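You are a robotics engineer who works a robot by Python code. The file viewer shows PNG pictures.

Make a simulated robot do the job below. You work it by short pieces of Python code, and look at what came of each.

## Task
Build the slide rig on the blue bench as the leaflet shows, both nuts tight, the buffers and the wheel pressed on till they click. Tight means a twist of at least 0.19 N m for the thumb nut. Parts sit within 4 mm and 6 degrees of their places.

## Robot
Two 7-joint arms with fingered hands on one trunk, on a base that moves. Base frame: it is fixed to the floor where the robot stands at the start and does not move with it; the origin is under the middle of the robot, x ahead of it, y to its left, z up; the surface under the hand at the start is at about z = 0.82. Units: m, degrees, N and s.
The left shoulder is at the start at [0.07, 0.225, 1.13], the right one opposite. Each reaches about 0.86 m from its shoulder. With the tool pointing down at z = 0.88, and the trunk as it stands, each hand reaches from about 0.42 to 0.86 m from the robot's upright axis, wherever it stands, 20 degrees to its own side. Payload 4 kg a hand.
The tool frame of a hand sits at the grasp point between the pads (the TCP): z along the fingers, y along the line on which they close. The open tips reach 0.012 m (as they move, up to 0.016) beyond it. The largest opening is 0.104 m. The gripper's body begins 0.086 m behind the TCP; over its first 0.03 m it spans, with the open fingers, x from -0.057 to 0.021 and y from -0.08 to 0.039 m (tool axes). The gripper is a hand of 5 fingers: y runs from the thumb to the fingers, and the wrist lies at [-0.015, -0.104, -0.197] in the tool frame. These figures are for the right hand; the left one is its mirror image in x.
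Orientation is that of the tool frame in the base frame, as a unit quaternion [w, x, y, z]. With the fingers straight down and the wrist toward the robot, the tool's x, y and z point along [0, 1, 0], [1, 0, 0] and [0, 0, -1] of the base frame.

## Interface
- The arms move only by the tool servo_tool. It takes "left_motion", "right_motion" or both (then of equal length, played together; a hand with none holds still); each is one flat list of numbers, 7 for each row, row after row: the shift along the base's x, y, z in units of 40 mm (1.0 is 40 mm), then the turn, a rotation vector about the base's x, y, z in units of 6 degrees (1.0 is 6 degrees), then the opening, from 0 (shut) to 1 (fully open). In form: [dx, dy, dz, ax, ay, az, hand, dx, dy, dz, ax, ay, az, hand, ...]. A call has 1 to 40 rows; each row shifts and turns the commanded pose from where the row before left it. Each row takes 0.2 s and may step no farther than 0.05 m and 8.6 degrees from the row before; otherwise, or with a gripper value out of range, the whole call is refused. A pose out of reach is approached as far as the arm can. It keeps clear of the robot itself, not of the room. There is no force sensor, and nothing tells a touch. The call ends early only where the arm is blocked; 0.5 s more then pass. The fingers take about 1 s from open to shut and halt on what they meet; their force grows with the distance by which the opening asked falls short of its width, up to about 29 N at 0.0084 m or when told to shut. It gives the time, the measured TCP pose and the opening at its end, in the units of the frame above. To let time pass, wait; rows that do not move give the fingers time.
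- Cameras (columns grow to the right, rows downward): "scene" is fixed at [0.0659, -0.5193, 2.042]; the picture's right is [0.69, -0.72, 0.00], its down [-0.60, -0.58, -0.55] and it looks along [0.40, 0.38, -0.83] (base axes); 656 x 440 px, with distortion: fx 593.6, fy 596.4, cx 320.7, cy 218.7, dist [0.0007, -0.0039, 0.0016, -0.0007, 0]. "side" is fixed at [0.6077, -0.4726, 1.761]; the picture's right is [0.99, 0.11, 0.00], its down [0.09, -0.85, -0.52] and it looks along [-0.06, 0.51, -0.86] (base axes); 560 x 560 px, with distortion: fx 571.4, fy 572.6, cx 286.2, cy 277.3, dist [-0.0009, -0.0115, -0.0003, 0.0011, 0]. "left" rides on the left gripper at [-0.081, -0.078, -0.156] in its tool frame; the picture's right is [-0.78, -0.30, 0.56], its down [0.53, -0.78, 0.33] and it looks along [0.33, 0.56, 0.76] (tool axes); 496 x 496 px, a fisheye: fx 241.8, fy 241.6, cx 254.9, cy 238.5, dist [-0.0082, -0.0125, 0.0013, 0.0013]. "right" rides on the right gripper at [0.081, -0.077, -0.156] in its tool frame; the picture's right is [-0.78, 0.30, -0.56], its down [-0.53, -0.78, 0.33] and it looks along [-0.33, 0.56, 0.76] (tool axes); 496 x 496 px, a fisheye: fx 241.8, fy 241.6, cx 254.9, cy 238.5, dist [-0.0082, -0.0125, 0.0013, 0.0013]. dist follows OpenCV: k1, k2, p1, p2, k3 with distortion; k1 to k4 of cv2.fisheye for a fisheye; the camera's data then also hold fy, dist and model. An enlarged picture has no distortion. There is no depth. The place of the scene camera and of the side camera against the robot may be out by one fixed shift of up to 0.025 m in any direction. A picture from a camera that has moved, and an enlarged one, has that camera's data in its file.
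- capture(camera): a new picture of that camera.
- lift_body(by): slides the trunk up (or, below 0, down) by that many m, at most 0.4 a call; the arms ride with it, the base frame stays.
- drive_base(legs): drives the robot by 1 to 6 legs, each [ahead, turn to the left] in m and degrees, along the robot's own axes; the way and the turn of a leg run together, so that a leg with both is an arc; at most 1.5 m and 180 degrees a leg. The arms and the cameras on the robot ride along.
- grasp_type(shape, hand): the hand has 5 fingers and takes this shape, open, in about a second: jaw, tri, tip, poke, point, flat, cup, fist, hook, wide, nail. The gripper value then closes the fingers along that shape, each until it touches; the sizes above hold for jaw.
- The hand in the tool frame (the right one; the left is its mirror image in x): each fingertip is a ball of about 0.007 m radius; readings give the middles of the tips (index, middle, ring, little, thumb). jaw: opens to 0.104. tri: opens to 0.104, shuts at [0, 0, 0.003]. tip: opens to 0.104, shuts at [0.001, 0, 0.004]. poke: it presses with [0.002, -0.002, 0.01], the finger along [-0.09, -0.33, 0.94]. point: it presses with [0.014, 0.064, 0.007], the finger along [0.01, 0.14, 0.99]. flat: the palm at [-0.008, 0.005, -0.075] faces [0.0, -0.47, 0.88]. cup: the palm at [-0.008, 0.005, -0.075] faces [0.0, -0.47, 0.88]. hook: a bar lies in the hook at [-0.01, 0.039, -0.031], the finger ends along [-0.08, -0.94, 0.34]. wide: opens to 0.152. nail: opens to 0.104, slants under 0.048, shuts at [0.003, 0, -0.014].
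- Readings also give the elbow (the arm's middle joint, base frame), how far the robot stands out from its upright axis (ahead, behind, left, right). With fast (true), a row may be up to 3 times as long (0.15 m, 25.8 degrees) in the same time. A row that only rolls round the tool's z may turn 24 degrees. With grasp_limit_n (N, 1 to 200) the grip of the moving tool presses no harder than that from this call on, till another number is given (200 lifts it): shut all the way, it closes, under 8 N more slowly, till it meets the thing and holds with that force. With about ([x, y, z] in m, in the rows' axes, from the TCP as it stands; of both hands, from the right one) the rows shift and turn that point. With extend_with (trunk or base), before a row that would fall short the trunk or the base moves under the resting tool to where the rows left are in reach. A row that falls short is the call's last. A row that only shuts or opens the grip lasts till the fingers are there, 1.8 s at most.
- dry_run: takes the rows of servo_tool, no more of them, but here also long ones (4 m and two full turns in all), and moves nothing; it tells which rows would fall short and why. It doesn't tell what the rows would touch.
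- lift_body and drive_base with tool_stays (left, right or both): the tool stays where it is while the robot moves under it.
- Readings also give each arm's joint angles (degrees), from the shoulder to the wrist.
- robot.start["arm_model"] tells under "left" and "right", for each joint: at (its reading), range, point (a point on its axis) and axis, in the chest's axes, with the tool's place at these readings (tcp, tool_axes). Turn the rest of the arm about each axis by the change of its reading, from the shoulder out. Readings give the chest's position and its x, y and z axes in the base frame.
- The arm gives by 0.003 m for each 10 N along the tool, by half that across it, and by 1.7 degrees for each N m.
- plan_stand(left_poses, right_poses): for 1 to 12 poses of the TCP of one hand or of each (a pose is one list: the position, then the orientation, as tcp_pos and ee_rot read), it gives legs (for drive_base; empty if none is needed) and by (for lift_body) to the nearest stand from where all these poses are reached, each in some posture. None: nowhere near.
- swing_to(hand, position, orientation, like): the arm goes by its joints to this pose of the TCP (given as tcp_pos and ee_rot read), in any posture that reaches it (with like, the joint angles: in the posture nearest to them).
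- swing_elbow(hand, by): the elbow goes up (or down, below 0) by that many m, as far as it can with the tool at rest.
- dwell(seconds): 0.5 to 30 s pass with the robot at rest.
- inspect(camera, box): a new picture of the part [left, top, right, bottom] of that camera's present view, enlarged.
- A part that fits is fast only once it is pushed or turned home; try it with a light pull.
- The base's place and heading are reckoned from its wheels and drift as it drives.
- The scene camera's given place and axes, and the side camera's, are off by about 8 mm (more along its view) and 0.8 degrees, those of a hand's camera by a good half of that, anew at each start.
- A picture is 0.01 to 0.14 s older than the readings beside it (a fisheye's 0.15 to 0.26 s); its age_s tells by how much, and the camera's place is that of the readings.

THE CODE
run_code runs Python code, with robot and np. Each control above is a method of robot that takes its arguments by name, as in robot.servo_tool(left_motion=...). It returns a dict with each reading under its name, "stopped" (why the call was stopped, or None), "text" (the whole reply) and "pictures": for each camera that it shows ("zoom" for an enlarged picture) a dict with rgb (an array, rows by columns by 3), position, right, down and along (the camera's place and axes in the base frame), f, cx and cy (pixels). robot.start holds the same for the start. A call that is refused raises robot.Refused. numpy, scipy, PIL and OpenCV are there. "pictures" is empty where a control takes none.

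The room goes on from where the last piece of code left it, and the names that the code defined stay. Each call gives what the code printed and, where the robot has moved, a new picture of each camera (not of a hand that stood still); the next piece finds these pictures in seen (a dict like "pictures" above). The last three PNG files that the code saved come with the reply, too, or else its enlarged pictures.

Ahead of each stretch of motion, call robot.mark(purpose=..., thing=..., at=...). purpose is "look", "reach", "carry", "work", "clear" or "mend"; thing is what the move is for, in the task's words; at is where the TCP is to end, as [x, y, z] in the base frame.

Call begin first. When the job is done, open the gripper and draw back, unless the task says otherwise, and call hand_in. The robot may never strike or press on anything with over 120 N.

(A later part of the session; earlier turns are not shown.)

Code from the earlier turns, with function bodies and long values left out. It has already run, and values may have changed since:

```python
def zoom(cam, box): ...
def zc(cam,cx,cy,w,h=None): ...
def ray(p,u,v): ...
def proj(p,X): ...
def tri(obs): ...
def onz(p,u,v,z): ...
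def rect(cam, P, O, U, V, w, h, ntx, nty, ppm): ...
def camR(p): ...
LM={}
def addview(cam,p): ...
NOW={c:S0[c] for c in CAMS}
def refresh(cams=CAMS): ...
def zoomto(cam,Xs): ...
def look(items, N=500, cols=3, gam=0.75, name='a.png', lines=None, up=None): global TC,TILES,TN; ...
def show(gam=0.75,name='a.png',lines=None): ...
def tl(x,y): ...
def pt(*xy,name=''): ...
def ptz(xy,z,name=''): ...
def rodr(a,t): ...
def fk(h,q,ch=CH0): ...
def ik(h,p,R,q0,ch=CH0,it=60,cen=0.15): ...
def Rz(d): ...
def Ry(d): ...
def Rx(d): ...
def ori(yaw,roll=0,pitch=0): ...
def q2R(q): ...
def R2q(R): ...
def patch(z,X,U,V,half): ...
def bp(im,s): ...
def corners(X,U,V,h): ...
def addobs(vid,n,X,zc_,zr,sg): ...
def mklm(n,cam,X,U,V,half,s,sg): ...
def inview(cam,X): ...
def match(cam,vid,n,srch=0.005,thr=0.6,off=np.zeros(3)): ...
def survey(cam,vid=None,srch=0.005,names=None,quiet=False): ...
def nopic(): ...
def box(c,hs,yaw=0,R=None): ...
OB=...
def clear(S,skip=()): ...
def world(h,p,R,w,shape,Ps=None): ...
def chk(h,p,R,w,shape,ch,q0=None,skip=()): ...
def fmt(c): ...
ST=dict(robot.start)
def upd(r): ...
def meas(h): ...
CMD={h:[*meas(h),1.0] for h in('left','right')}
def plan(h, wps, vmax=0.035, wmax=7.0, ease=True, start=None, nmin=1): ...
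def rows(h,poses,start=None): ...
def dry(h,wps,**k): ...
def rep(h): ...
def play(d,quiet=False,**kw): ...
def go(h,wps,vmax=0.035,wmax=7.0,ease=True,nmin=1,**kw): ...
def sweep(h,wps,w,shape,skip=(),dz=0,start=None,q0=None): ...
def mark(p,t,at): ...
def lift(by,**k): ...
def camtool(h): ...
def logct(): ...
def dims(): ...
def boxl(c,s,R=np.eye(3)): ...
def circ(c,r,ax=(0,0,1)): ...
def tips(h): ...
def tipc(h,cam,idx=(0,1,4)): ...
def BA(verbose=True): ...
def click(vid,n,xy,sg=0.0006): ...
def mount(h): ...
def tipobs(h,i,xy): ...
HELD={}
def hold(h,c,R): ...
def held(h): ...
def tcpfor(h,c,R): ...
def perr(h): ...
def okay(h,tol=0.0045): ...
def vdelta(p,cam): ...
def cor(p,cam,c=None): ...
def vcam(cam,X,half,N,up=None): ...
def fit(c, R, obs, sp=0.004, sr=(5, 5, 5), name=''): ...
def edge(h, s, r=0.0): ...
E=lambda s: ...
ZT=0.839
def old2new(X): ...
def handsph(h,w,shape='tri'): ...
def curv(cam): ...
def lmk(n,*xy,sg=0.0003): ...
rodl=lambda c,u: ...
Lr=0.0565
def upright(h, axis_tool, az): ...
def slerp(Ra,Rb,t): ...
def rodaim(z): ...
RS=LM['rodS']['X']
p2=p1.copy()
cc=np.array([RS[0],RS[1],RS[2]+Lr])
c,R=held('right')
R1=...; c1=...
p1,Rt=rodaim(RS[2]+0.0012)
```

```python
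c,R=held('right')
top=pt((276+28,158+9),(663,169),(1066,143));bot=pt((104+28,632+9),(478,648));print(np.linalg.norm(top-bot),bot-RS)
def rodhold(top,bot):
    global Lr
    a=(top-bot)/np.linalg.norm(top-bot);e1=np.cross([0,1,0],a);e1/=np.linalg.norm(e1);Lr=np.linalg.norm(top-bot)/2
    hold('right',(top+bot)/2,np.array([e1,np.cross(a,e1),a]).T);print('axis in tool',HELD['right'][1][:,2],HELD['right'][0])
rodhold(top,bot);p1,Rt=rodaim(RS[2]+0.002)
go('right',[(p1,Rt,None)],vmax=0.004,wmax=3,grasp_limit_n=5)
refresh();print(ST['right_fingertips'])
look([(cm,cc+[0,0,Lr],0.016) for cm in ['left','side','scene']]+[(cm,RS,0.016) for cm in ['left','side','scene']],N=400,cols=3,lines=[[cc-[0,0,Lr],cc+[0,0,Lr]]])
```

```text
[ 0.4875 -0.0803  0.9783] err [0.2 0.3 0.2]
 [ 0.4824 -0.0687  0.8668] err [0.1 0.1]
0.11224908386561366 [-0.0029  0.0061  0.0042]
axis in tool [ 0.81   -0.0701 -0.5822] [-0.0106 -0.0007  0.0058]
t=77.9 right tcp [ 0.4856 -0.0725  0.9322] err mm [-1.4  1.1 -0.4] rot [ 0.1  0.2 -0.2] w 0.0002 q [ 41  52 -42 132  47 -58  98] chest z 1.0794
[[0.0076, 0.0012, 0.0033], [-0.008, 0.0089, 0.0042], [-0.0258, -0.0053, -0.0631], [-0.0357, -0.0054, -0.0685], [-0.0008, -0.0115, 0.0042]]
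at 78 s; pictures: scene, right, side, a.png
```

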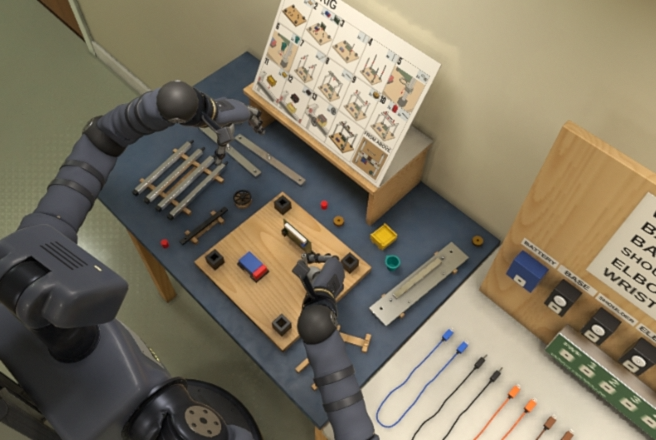

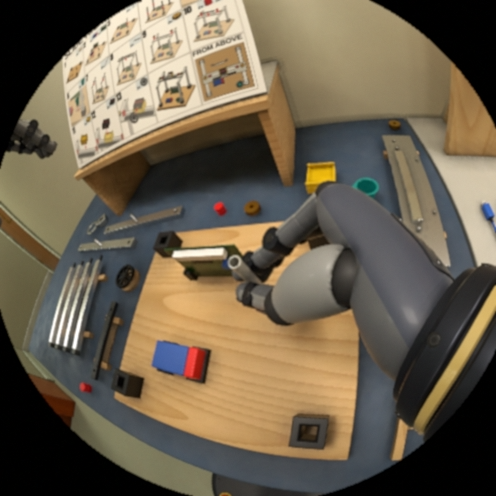

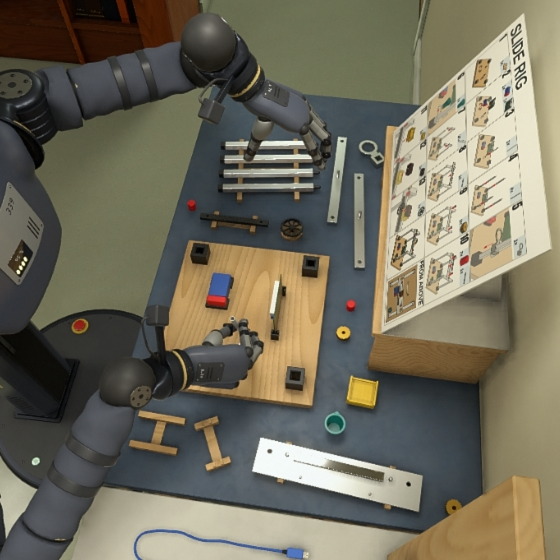

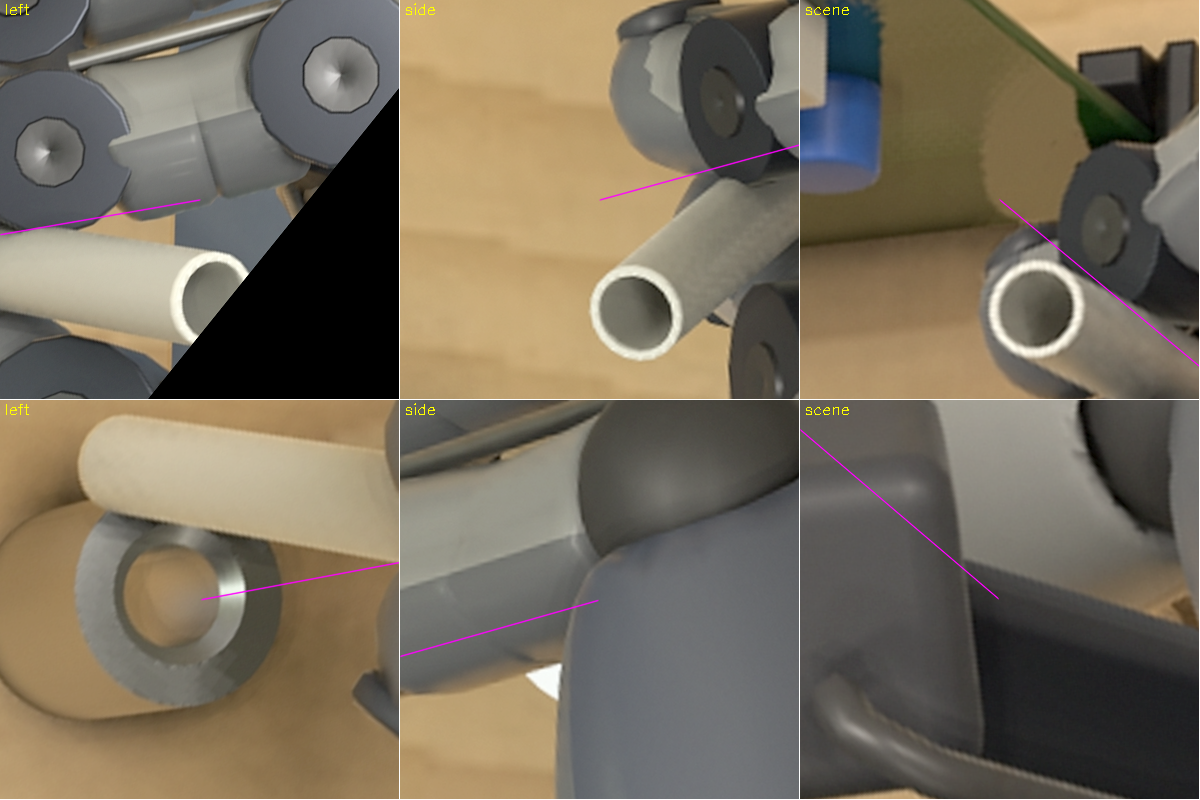

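```python
top0=pt((214+21,298+7),(636,312),(1035,308));
r=upd(robot.dwell(seconds=1.0));print(ST['right_fingertips'],ST['time'])
refresh()
look([(cm,cc+[0,0,Lr],0.016) for cm in ['left','side','scene']]+[(cm,RS,0.016) for cm in ['left']],N=400,cols=4,lines=[[cc-[0,0,Lr],cc+[0,0,Lr]]])
```

```text
[ 0.4764 -0.0779  0.9751] err [0.6 0.  0.6]
[[0.0076, 0.0012, 0.0033], [-0.0084, 0.0073, 0.0037], [-0.0253, -0.0041, -0.062], [-0.0369, -0.0078, -0.0688], [-0.0008, -0.0115, 0.0042]] 78.9
at 79 s; pictures: scene, side, a.png
```

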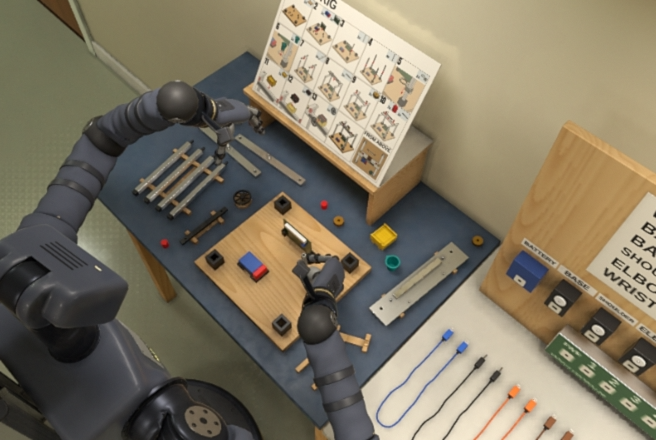

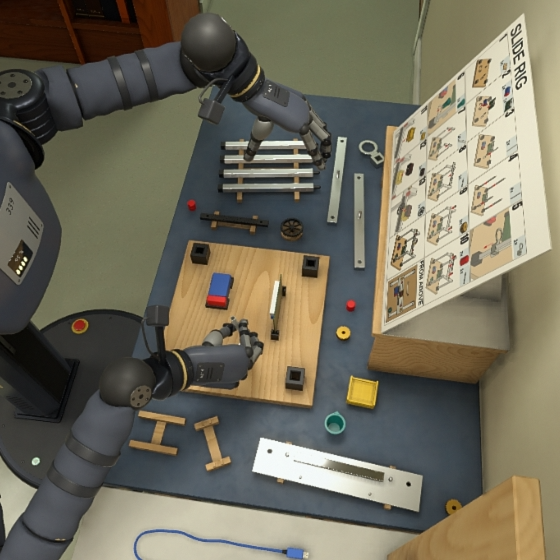

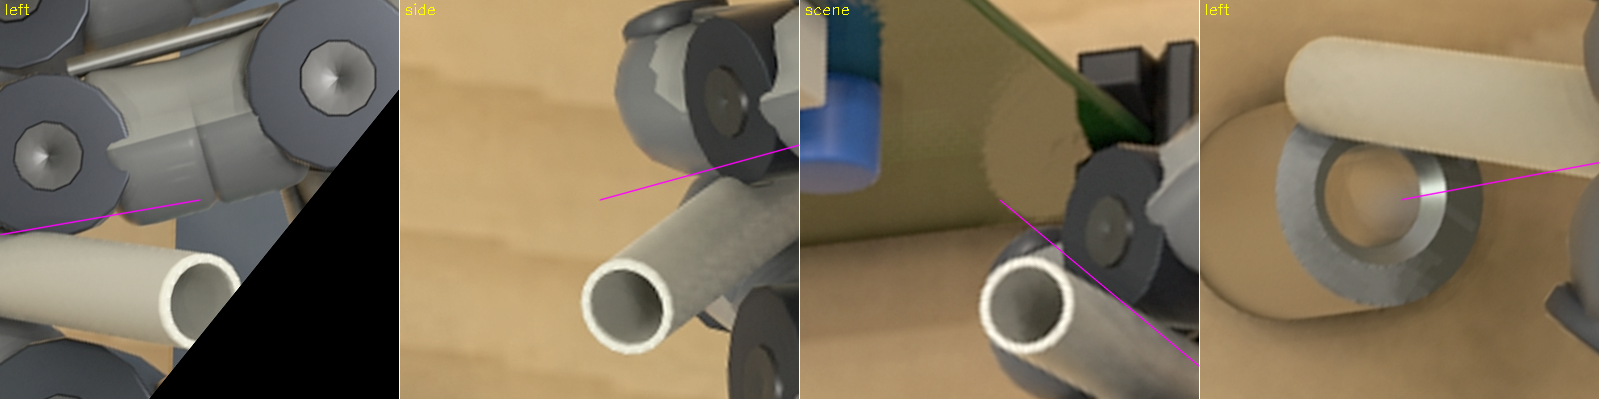

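```python
def foot(top,xy,L=0.1122):
    o,d=ray(*tl(*xy));b=(o-top)@d;t=-b+np.sqrt(b*b-((o-top)@(o-top)-L*L));return o+t*d
top=pt((202+21,302+7),(627,306),(1026,304));bot=foot(top,(1330+21,87+7));print(bot-RS)
rodhold(top,bot);p1,Rt=rodaim(RS[2]+0.0015)
go('right',[(p1+[0,0,0.001],Rt,None),(p1,Rt,None)],vmax=0.004,wmax=3)
refresh();print(ST['right_fingertips'])
look([(cm,cc+[0,0,Lr],0.016) for cm in ['left','side','scene']]+[(cm,RS,0.016) for cm in ['left']],N=400,cols=4,lines=[[cc-[0,0,Lr],cc+[0,0,Lr]]])
```

```text
[ 0.4766 -0.077   0.9748] err [0.2 0.2 0.3]
[0.0081 0.0048 0.0015]
axis in tool [ 0.7408 -0.2073 -0.6389] [-0.0109 -0.0011  0.0075]
t=80.1 right tcp [ 0.4877 -0.0748  0.9321] err mm [-1.6 -0.8 -0.8] rot [-0.2  0.3  0.1] w 0.0002 q [ 49  49 -43 128  57 -69  97] chest z 1.0794
[[0.0073, 0.0008, 0.0047], [-0.0084, 0.0073, 0.0037], [-0.0253, -0.0041, -0.062], [-0.0369, -0.0078, -0.0688], [-0.0008, -0.0115, 0.0042]]
at 80 s; pictures: scene, right, side, a.png
```

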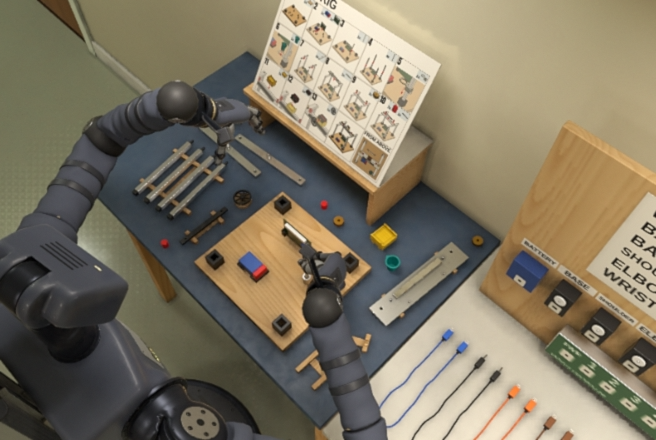

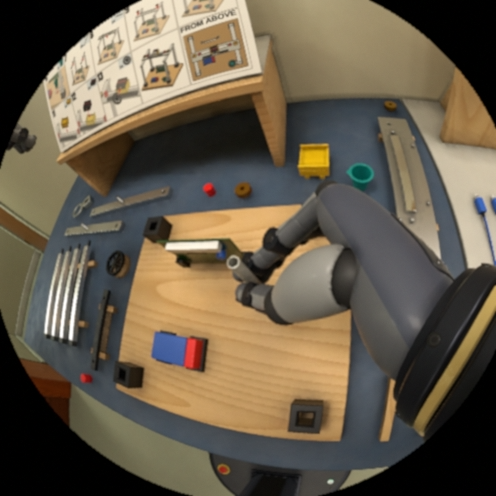

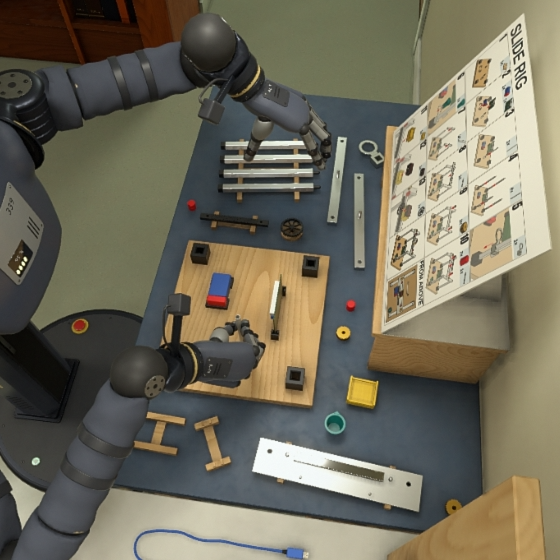

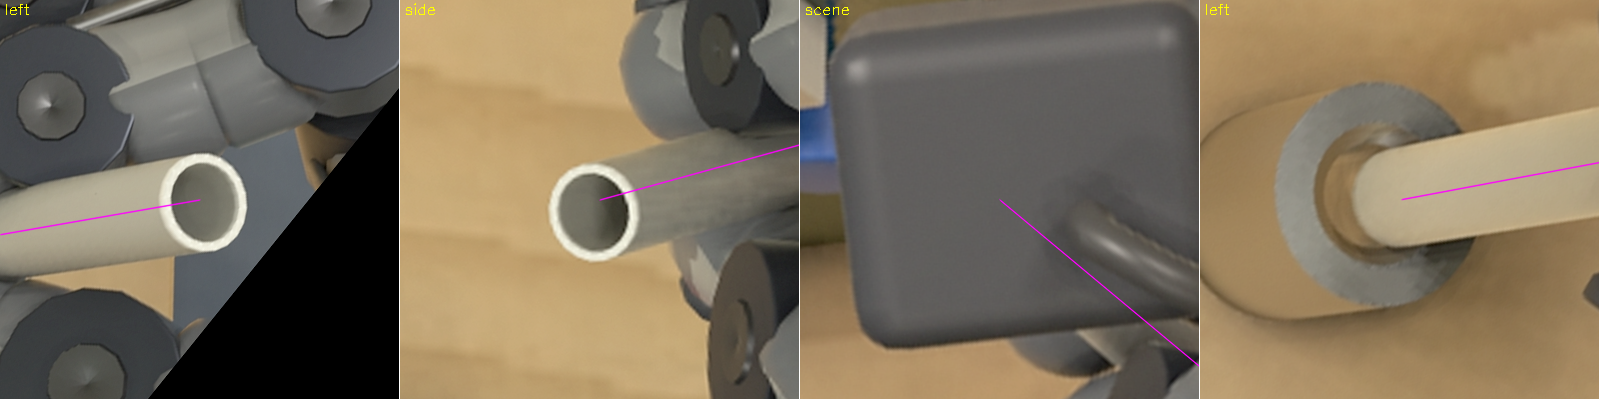

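```python
p1=p1+[0.0002,0.0003,0];mark('carry','white rod',p1-[0,0,0.024])
go('right',[(p1-[0,0,0.011],None,None)],vmax=0.003,ease=False);okay('right',0.004)
refresh()
look([(cm,cc+[0,0,Lr-0.01],0.016) for cm in ['left','side']]+[(cm,RS,0.016) for cm in ['left']],N=300,cols=3,lines=[[cc-[0,0,Lr],cc+[0,0,Lr]]])
```

```text
t=81.2 right tcp [ 0.4882 -0.0741  0.9224] err mm [-1.3 -0.4  0.5] rot [-0.2  0.2 -0. ] w 0.0002 q [ 47  49 -44 128  56 -67  96] chest z 1.0794
at 81 s; pictures: scene, right, side, a.png
```

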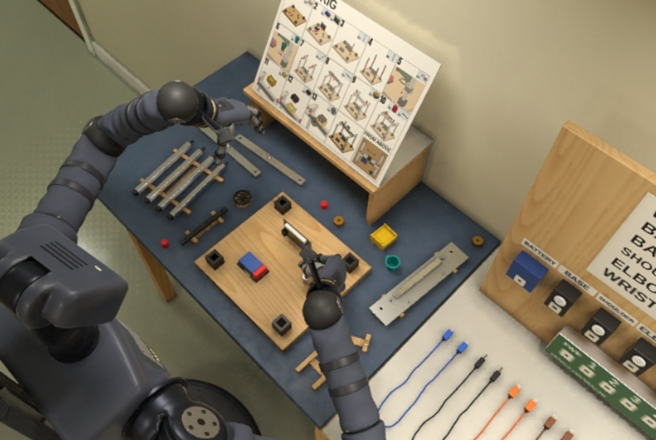

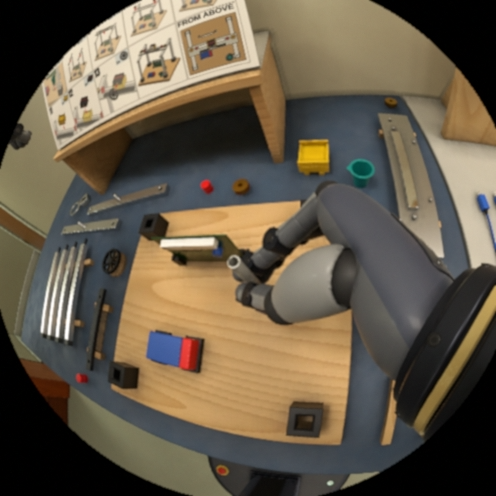

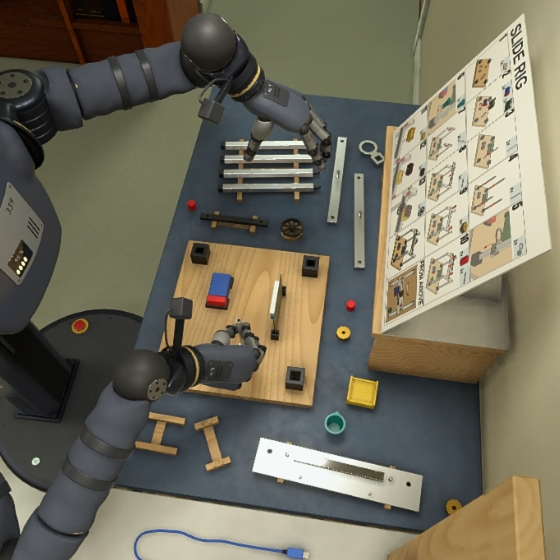

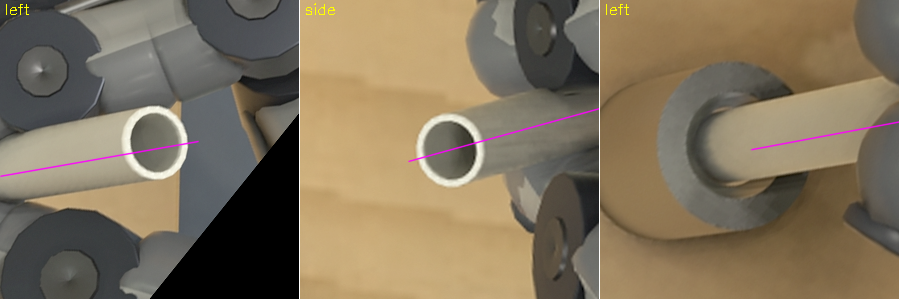

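```python
go('right',[(p1-[0,0,0.0245],None,None)],vmax=0.005,ease=False)
p=CMD['right'][0].copy();mark('clear','white rod',p+[0,-0.07,0.03])
go('right',[(None,None,0.33)],grasp_limit_n=200,quiet=True)
go('right',[(p+[0,-0.03,0.008],None,0.33),(p+[0.01,-0.07,0.03],None,0.33)],vmax=0.02)
refresh();OB['rod']=box([RS[0],RS[1],ZT+0.056],[0.005,0.005,0.056])
look([(cm,[RS[0],RS[1],0.90],0.06) for cm in ['right','left','side']],N=350,cols=3,lines=rodl(np.array([RS[0],RS[1],ZT+0.056]),np.array([0,0,1.])))
SK={n:LM[n]['X'].copy() for n in['sFL','sFR','sNL','sNR']}
up=np.array([np.cos(np.radians(7.3)),np.sin(np.radians(7.3)),0])
ptip=[old2new(x) for x in([0.5853,0.3121,0.8494],[0.5803,0.3516,0.8492],[0.5757,0.3913,0.8491],[0.5706,0.4308,0.849])];print(ptip)
def postR(yaw): return Rz(yaw)@Ry(-90)
for dz in(0,0.1,0.18):
  ch=np.array(ST['chest position'])+[0,0,dz]
  for yaw,roll in[(97.3,15),(-82.7,-10)]:
    Rg=ori(yaw,roll);s=f'{dz} {yaw} pick '
    for k in(0,3): a=chk('left',ptip[k]-up*0.07,Rg,0.03,'tri',ch,skip=['bench']);s+=fmt(a)
    for n in SK:
        s+='\n    '+n
        for az in(-1.47,-91.47):
            b=chk('left',[*SK[n][:2],ZT+0.145],postR(az)@Rz(-7.3)@Rg,0.013,'tri',ch,q0=a['q']);s+=fmt(b)+str(b['q'].round())
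    print(s)
```

```text
t=82.0 right tcp [ 0.4889 -0.0746  0.9088] err mm [-0.6 -0.9  0.4] rot [-0.1  0.3  0. ] w 0.0002 q [ 45  50 -44 128  54 -66  96] chest z 1.0794
t=85.2 right tcp [ 0.4981 -0.1451  0.9394] err mm [-1.4 -1.4  1. ] rot [-0.1  0.1  0. ] w 0.035 q [ 45  61 -37 125  70 -61  85] chest z 1.0794
[array([0.5891, 0.3149, 0.8403]), array([0.584 , 0.3552, 0.8401]), array([0.5793, 0.3957, 0.84  ]), array([0.5741, 0.4361, 0.8399])]
0 97.3 pick [e0 m12 c17shelf][e0 m12 c35shelf]
    sFL[e0 m14 c-16bench][ 27.  -9. -36. 112. -63. -94. 122.][e0 m26 c64shelf][ 105.   57. -121.  104.   41.   12.  132.]
    sFR[e35 m0 c4rod][  54.  -23.  -63.   71.  -47. -115.  151.][e0 m44 c46pcb][ 62.  25. -64. 100.  41. -31. 106.]
    sNL[e0 m2 c81sNL][ -4. -13. -61. 142. -95. -96. 110.][e22 m0 c81sNL][ 67.  89. -84. 144.  27.  -5. 131.]
    sNR[e289 m0 c81sNR][ 170.  -23. -108.  113.  121.  -63.  172.][e0 m3 c-22bench][ 35.  21. -56. 141.  14. -63. 113.]
0 -82.7 pick [e0 m26 c106shelf][e0 m20 c136shelf]
    sFL[e0 m19 c66pcb][ 54.  53. -58. 125.  24. -33. -35.][e51 m0 c-12leaf][  79.   20.  -62.   31.  146. -115. -172.]
    sFR[e0 m34 c26rod][ 66.  15. -74. 110.   3. -55. -20.][e8 m0 c-12leaf][  79.  -11.  -25.   16.  106. -112. -172.]
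    sNL[e366 m0 c100sNL][ 55.  95. -77. 144. -16. -39.   6.][e0 m13 c19bench][  36.   38.  -21.  105.  140. -102. -142.]
    sNR[e0 m4 c-25bench][ 45.   1. -79. 140. -19. -92. -32.][e0 m30 c-21bench][  44.    9.  -37.  101.  116.  -85. -134.]
0.1 97.3 pick [e0 m16 c17shelf][e0 m17 c35shelf]
    sFL[e0 m16 c56bench][ 16.  -7. -36. 106. -67. -84. 136.][e0 m39 c64shelf][  82.   56. -108.   97.   43.   14.  117.]
    sFR[e9 m0 c4rod][  47.  -23.  -70.   63.  -44. -112.  165.][e0 m47 c46pcb][ 52.  24. -67.  94.  34. -21. 103.]
    sNL[e0 m10 c81sNL][-18.  -3. -54. 134. -93. -86. 135.][e0 m7 c81sNL][ -2.  76. -31. 137.  25.  -1. 111.]
    sNR[e32 m0 c81sNR][   6.  -23.  -75.   91.  -90. -115.  145.][e0 m11 c75rod][ 20.  26. -60. 133.   3. -44. 110.]
0.1 -82.7 pick [e0 m29 c106shelf][e0 m23 c136shelf]
    sFL[e0 m25 c66pcb][ 28.  44. -43. 119.  21. -26. -53.][e100 m0 c-12leaf][  68.   15.  -43.   23.  123. -115. -172.]
    sFR[e0 m34 c26rod][ 42.  11. -65. 104. -10. -44. -33.][e60 m0 c-12leaf][  69.  -11.  -16.   16.   91. -110. -172.]
    sNL[e129 m0 c100sNL][ 17.  70. -68. 144. -42. -41.  -1.][e0 m10 c84bench][  27.   37.  -23.   99.  131. -105. -157.]
    sNR[e0 m11 c72bench][ 17.   9. -77. 133. -35. -65. -39.][e0 m25 c41bench][  33.    8.  -37.   96.  109.  -90. -147.]
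0.18 97.3 pick [e0 m18 c17shelf][e0 m20 c35shelf]
    sFL[e0 m16 c60pcb][  9.  -7. -33.  97. -73. -75. 148.][e0 m48 c64shelf][ 66.  51. -99.  89.  37.  19. 114.]
    sFR[e45 m0 c4rod][  39.  -23.  -68.   52.  -51. -104.  172.][e0 m45 c46pcb][ 46.  22. -70.  85.  29. -10. 102.]
    sNL[e0 m20 c81sNL][-21.   2. -50. 124. -91. -84. 152.][e0 m18 c81sNL][ -3.  68. -39. 126.  14.   5. 111.]
    sNR[e2 m0 c81sNR][   0.  -23.  -72.   82.  -89. -110.  160.][e0 m21 c75rod][ 11.  27. -59. 123.  -3. -29. 108.]
0.18 -82.7 pick [e0 m31 c106shelf][e0 m24 c136shelf]
    sFL[e0 m34 c66pcb][ 15.  36. -37. 110.  29. -17. -75.][e99 m0 c-12leaf][  58.   15.  -33.   28.  110. -115. -172.]
    sFR[e0 m29 c26rod][ 26.   6. -55.  96. -15. -30. -45.][e133 m0 c-12leaf][  67.  -12.  -21.    6.   90. -108. -172.]
    sNL[e0 m3 c100sNL][-30.  40. -24. 141.  -5. -14. -61.][e0 m5 c84bench][  21.   32.  -22.   91.  122. -110. -167.]
    sNR[e0 m21 c100sNR][ -3.  10. -65. 123. -43. -41. -43.][e0 m13 c46bat][  25.    5.  -33.   88.  101.  -96. -159.]
at 85 s; pictures: scene, right, side, a.png
```

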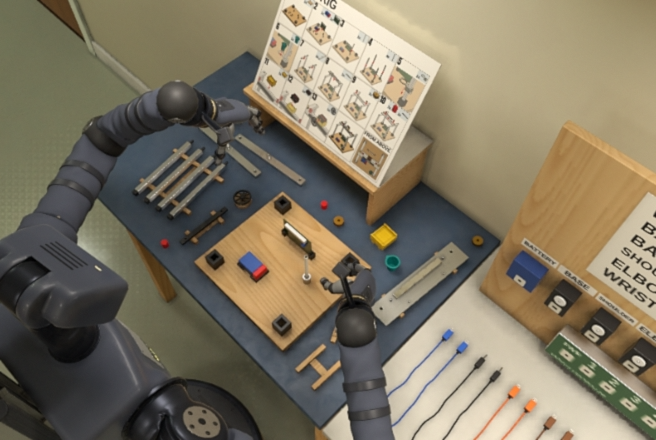

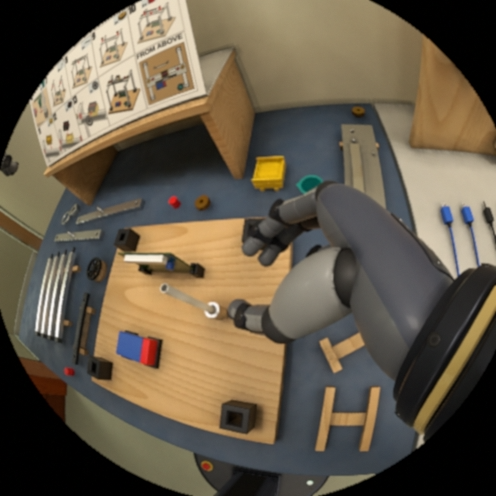

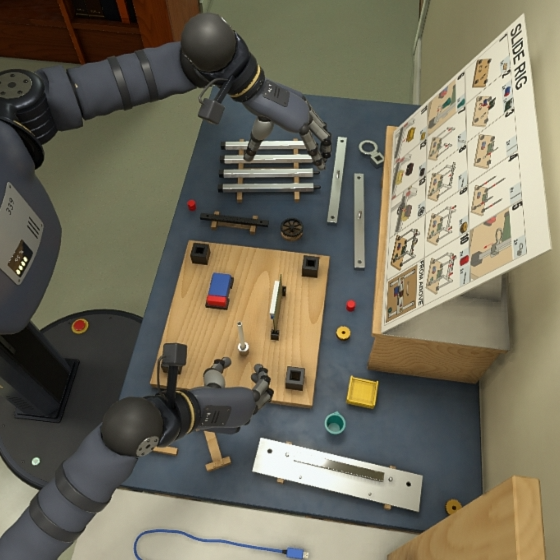

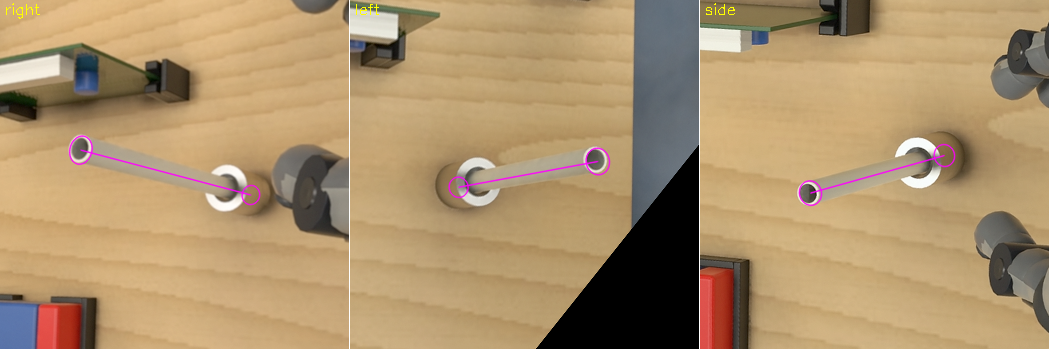

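```python
def armsph(h,p,R,w,shape,Ps):
    S=world(h,p,R,w,shape,Ps);return np.vstack([S,[[*(Ps[1]+(Ps[3]-Ps[1])*t),0.06] for t in np.linspace(0,1,7)]])
def vis(S,o,X):
    d=X-o;L=np.linalg.norm(d);d=d/L;t=np.clip((S[:,:3]-o)@d,0,L);return (np.linalg.norm(o+t[:,None]*d-S[:,:3],axis=1)-S[:,3]).min()
def campose(h,p,R):
    tm,Rm=mount(h);return p+R@tm,R@Rm
ch=np.array(ST['chest position'])+[0,0,0.16];res_=[];Rc=CMD['right'][1]
for x in(0.52,0.58,0.64):
  for y in(-0.22,-0.27):
    for z in(0.92,0.98):
      for az in(-20,0,20):
        for tilt in(0,25):
          R=Rz(az)@Rx(tilt)@Rc;p=np.array([x,y,z]);a=chk('right',p,R,0.035,'tri',ch,q0=np.array(ST['right_joint angles']))
          if a['err']>0.002: continue
          S=armsph('right',p,R,0.035,'tri',a['Ps']);o,Rcam=campose('right',p,R)
          f=min(vis(S,cor(NOW[c],c)['position'],SK[n]+[0,0,h_]) for c in('side','scene') for n in SK for h_ in(0,0.1,0.2))
          So=np.delete(S,[len(handsph('right',0.035))-1,len(handsph('right',0.035))-2],0)
          v=[(round(vis(So,o,SK[n]),3),round(np.degrees(np.arccos((SK[n]-o)@Rcam[:,2]/np.linalg.norm(SK[n]-o))))) for n in SK]
          res_.append((min(f,0.02)+sum(min(q[0],0.01) if q[1]<54 else -0.02 for q in v)/2,x,y,z,az,tilt,round(f,3),v,fmt(a)))
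for r_ in sorted(res_,key=lambda t:-t[0])[:6]: print(r_[1:7],[(float(a),b) for a,b in r_[7]],r_[8])
nopic()
```

```text
(0.52, -0.22, 0.92, 0, 25, np.float64(0.068)) [(0.056, 26), (0.014, 8), (0.054, 44), (0.042, 45)] [e0 m51 c38rodrest]
(0.52, -0.22, 0.92, 20, 0, np.float64(0.06)) [(0.057, 33), (0.033, 10), (0.057, 47), (0.054, 43)] [e0 m51 c70rodrest]
(0.52, -0.22, 0.98, 0, 0, np.float64(0.024)) [(0.057, 34), (0.027, 12), (0.057, 50), (0.045, 44)] [e0 m32 c120rodrest]
(0.52, -0.22, 0.98, 20, 0, np.float64(0.044)) [(0.057, 28), (0.011, 6), (0.057, 42), (0.05, 39)] [e0 m46 c125rodrest]
(0.52, -0.27, 0.92, 0, 25, np.float64(0.115)) [(0.056, 28), (0.034, 14), (0.055, 44), (0.046, 45)] [e0 m56 c49bench]
(0.52, -0.27, 0.92, 20, 0, np.float64(0.107)) [(0.057, 36), (0.055, 17), (0.057, 48), (0.057, 43)] [e0 m56 c73rodrest]
at 85 s; pictures: n.png
```

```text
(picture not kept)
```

```python
RgP=ori(97.3,10);LP=0.2145
def postgrip(k): return ptip[k]-up*(LP-0.138)+[0,0,0.0033]
pg=postgrip(3);mark('reach','post',pg)
lift(0.15)
r=upd(robot.grasp_type(shape='tri',hand='left'));print(r['left_fingertips'])
Rpark=Rz(10)@Rx(12)@Rc
wl=[([0.51,0.33,1.06],ori(60,5),0.5),(pg+[0,0,0.07],RgP,0.3),(pg+[0,0,0.04],RgP,0.27)];wr=[([0.52,-0.27,0.94],Rpark,0.35)]
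sweep('left',wl+[(pg,RgP,0.25)],0.05,'tri',skip=['bench']);dry('left',wl+[(pg,RgP,0.25)]);sweep('right',wr,0.035,'tri');dry('right',wr)
nopic()
```

```text
chest 1.0794 -> 1.2317
[[-0.0079, 0.058, 0.0031], [0.0088, 0.0593, 0.0042], [0.0255, -0.0078, -0.0507], [0.0363, -0.0093, -0.0554], [-0.0001, -0.059, 0.002]]
sweep left clear (0.0541, 'shelf', 29, 16) margin 16 err 0.0 q [  79.   50. -108.   82.   65.  -95.  133.]
8 every row is in reach
left fingertips at the last pose, as now bent (base frame): [[0.498, 0.486, 0.84], [0.481, 0.485, 0.842], [0.483, 0.417, 0.899], [0.474, 0.415, 0.906], [0.505, 0.369, 0.842]]
sweep right clear (0.0826, 'bench', 10, 6) margin 22 err 0.0 q [ 16.  57. -21.  91. 110. -53.  19.]
3 every row is in reach
right fingertips at the last pose, as now bent (base frame): [[0.543, -0.261, 0.941], [0.541, -0.27, 0.925], [0.516, -0.331, 0.947], [0.513, -0.342, 0.941], [0.493, -0.269, 0.945]]
at 88 s; pictures: scene, right, left, side, n.png
```

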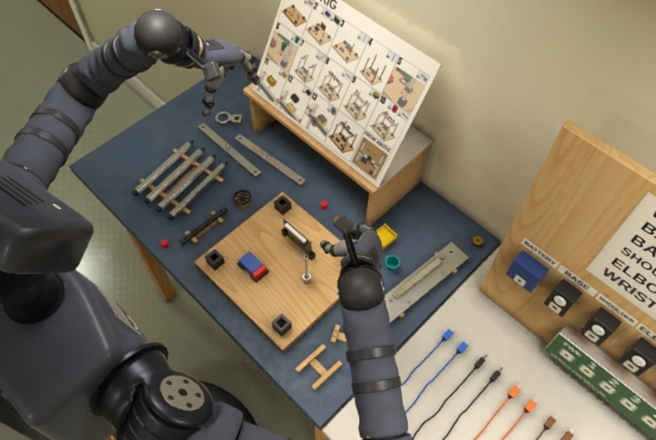

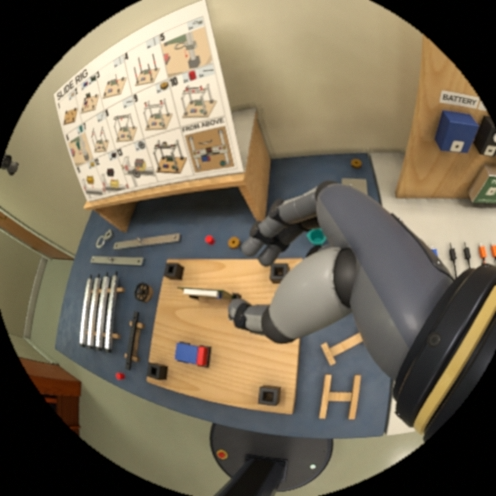

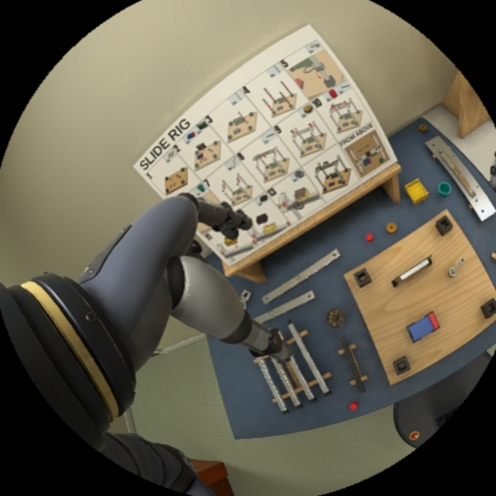

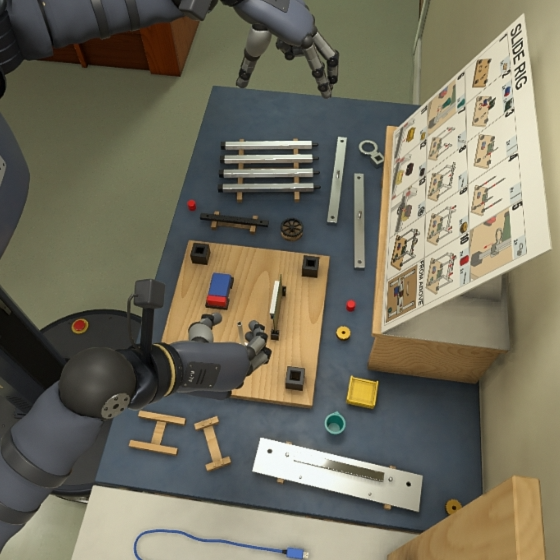

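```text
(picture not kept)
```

```python
refresh();logct();survey('left',quiet=True);survey('right',quiet=True);ob,e=BA();dims()
def postl(foot,R,w=0.013): return boxl(foot+R[:,2]*0.1,[w,w,0.2],R)+[[foot+R[:,2]*0.2,foot+R[:,2]*LP]]
Rp0=Rz(7.3)@Ry(90)
L_=sum([postl(t-up*LP,Rp0) for t in ptip],[])
look([(c,[0.57,0.375,0.84],0.08) for c in ['side','scene','left']]+[(c,[0.385,0.35,0.84],0.08) for c in ['side','scene','left']],N=520,lines=L_)
```

```text
left 22 matched 21 
right 23 matched 20 
obs 329 med 0.09 >1mm: [(3, 'rodS', np.float64(1.2))]
left [-2.1  0.6 -3.5] [ 0.01  0.17 -0.36] sd [0.7 0.8 0.7] | right [0.5 4.4 9.3] [-0.21  0.34  0.16] sd [0.5 0.4 0.5] | sFR [ 0.5808 -0.1191  0.8678] sd [0.6 0.6 1.2]
board 0.3006 0.3008 0.2797 0.2803 sock 0.2247 0.2126 z [np.float64(0.8394), np.float64(0.8395), np.float64(0.8391), np.float64(0.8387)] c [ 0.4768 -0.0042  0.8392]
at 88 s; pictures: a.png
```

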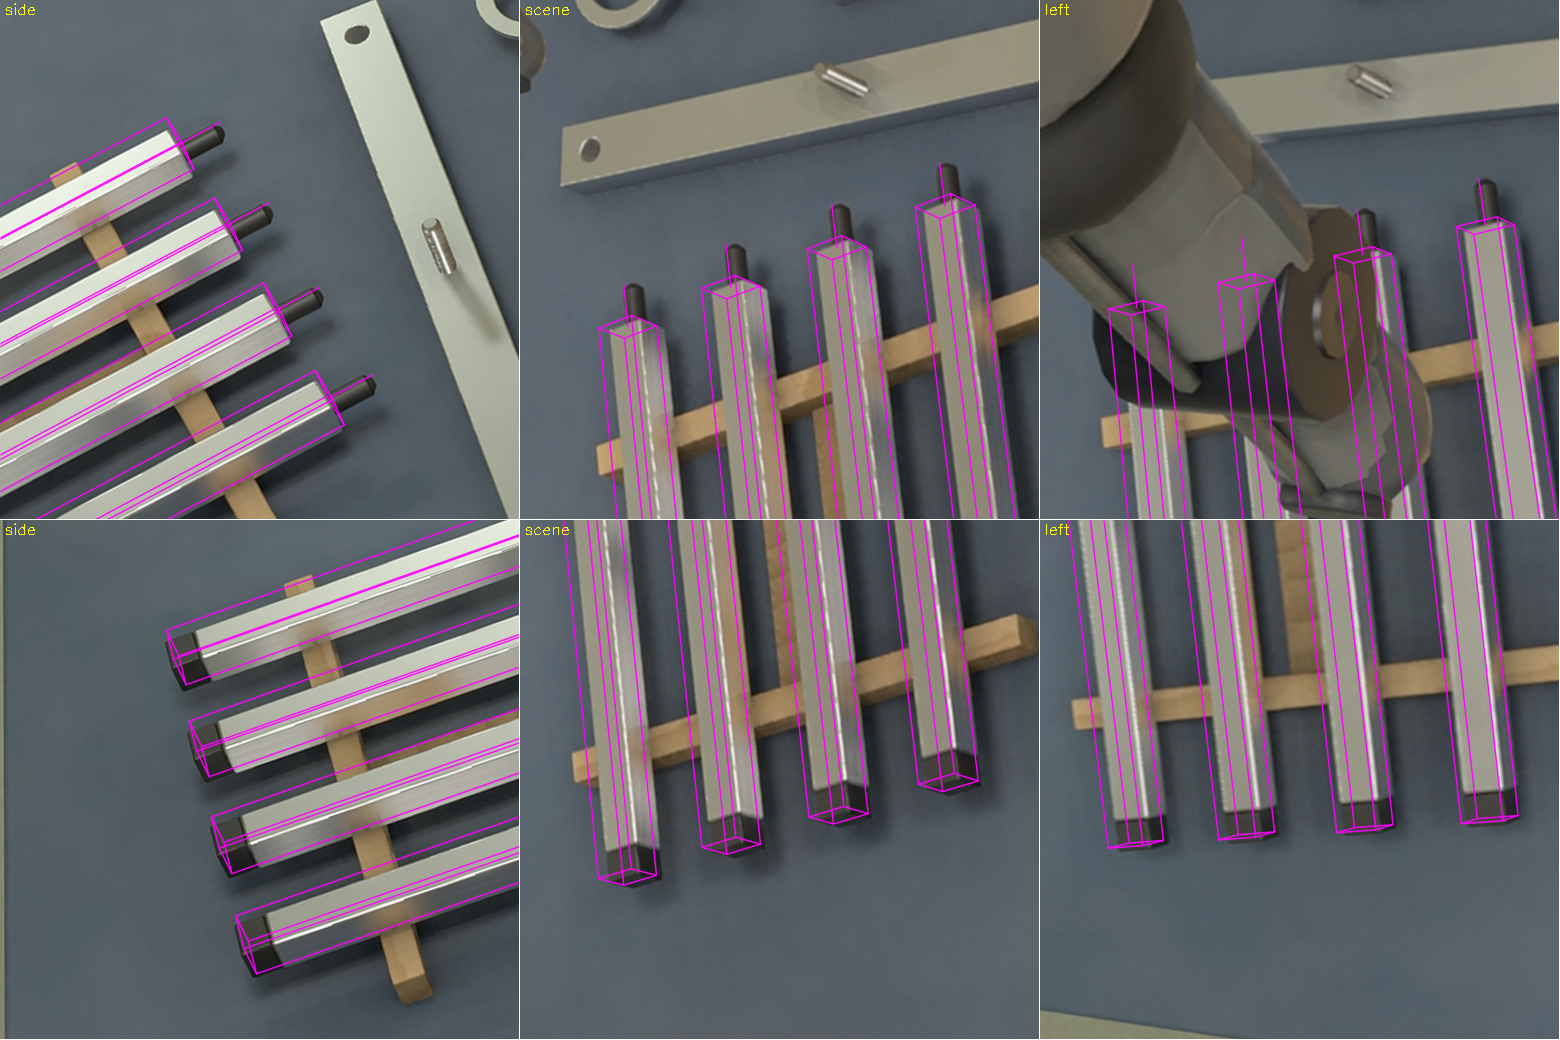

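```python
t4=pt((223,133),(633,285));t1=pt((375,383),(946,164),(1485,180));f4=pt((205,657),(638,842),(1149,819));f1=pt((274,945),(957,748),(1502,792))
pt((169,130),(610,325),name='shoulder TL 4');pt((315,381),(921,205),(1463,231),name='shoulder TL 1');pt((236,916),(923,777),(1466,823),name='foot TL 1');pt((343,424),(976,209),name='shoulder BR 1')
nrm=np.array([-up[1],up[0],0]);print([np.degrees(np.arctan2(*(t-f-nrm*0.0063)[[1,0]])) for t,f in((t4,f4),(t1,f1))],(t1-f1)@up)
ptip=[t1+(t4-t1)*k/3 for k in range(4)]
for t in ptip: t[2]=0.8393
pg=postgrip(3);wl=[([0.51,0.33,1.06],ori(60,5),0.5),(pg+[0,0,0.07],RgP,0.3),(pg+[0,0,0.035],RgP,0.27)]
play({'left':plan('left',wl),'right':plan('right',wr,vmax=0.02)})
refresh();logct();survey('right',quiet=True);ob,e=BA()
T=tips('left');print(ST['left_fingertips'])
look([('left',pg+[0,0,0.01],0.06),('left',T[0],0.02),('left',T[4],0.02)],N=450,lines=sum([postl(t-up*LP,Rp0) for t in ptip],[])+tipc('left','left'))
```

```text
[0.5736 0.4333 0.8379] err [0.4 0.4]
 [0.5889 0.3139 0.8377] err [0.2 0.2 0. ]
 [0.371  0.4019 0.8435] err [0.9 0.1 0.8]
 [0.3854 0.2825 0.8433] err [0.3 0.3 0.5]
shoulder TL 4 [0.5584 0.4351 0.8469] err [0.5 0.5]
shoulder TL 1 [0.5729 0.3168 0.8467] err [0.9 1.  0.8]
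foot TL 1 [0.3764 0.2909 0.85  ] err [0.3 0.6 0.4]
shoulder BR 1 [0.5752 0.3082 0.8315] err [0.5 0.5]
[np.float64(7.050346820201105), np.float64(7.005595484956742)] 0.20584232874438732
t=92.3 left tcp [0.4959 0.4249 0.8776] err mm [-1.8  1.3  0. ] rot [-0.  -0.2 -0. ] w 0.0283 q [  80   53 -103   87   64 -101  132] chest z 1.2273
t=92.3 right tcp [ 0.5195 -0.2705  0.9417] err mm [-0.5 -0.5  1.7] rot [-0.4  0.  -0. ] w 0.0359 q [ 20  62 -29  92 116 -48  18] chest z 1.2273
right 24 matched 15 
obs 344 med 0.08 >1mm: [(3, 'rodS', np.float64(1.2)), (24, 'W1', np.float64(1.1)), (24, 'W5', np.float64(1.7))]
left [-2.3  0.6 -3.5] [ 0.02  0.19 -0.36] sd [0.7 0.8 0.7] | right [0.5 4.4 9.3] [-0.2   0.34  0.16] sd [0.4 0.4 0.5] | sFR [ 0.5808 -0.1191  0.8677] sd [0.6 0.6 1.2]
[[-0.0072, 0.021, 0.0047], [0.0082, 0.021, 0.0043], [0.0253, -0.0077, -0.0551], [0.037, -0.007, -0.0622], [-0.0005, -0.0205, 0.0034]]
at 92 s; pictures: scene, right, left, side, a.png
```

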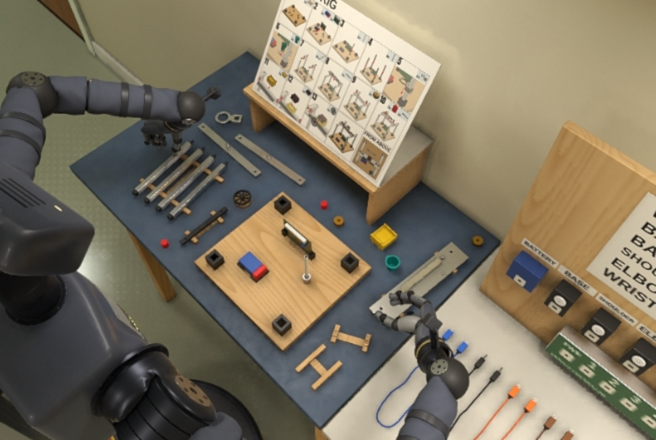

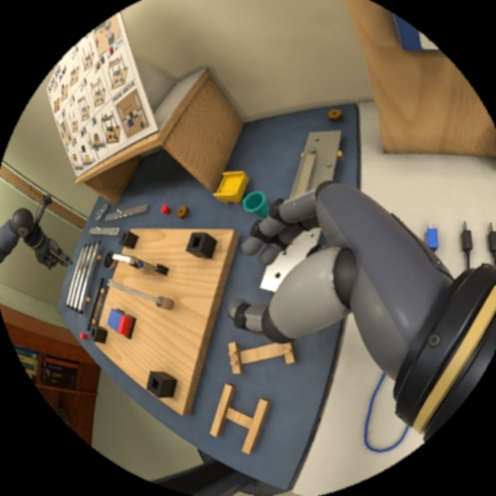

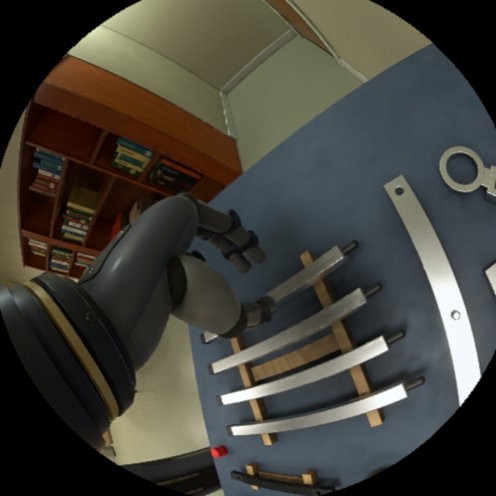

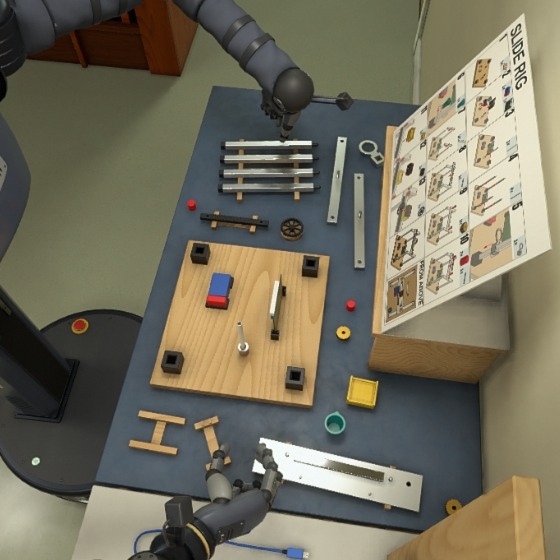

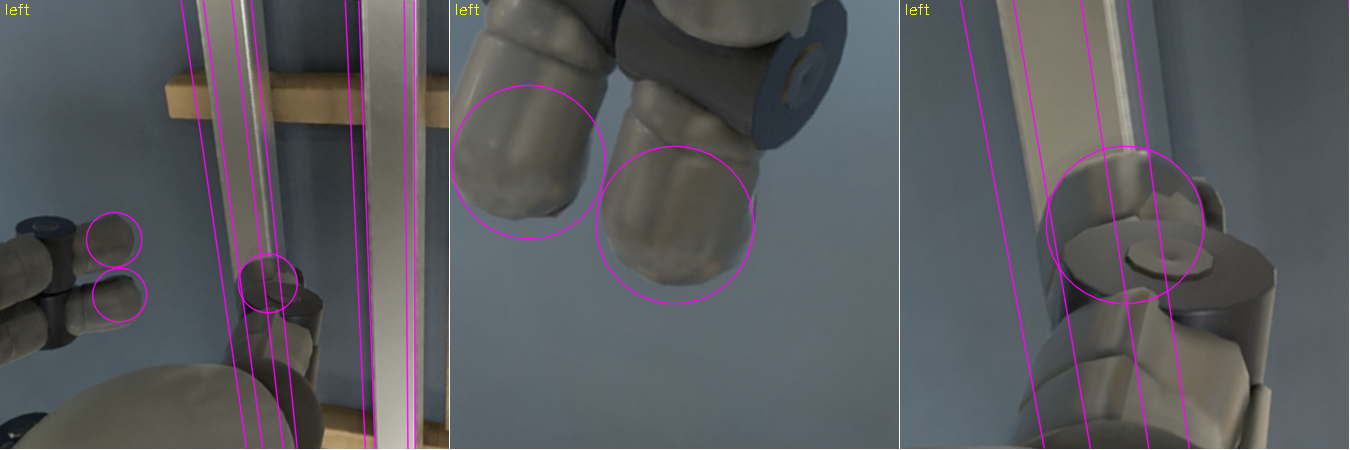

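```python
tipobs('left',0,(676,212));tipobs('left',1,(522,146));tipobs('left',4,(1125,235))
b2L=np.array([0.621,0.459,0.834])
look([(c,X,0.014) for X in(b2L,ptip[3],ptip[0],ptip[0]-up*LP) for c in ['left','side','scene']],N=300,cols=3,gam=0.6)
```

```text
at 92 s; pictures: a.png
```

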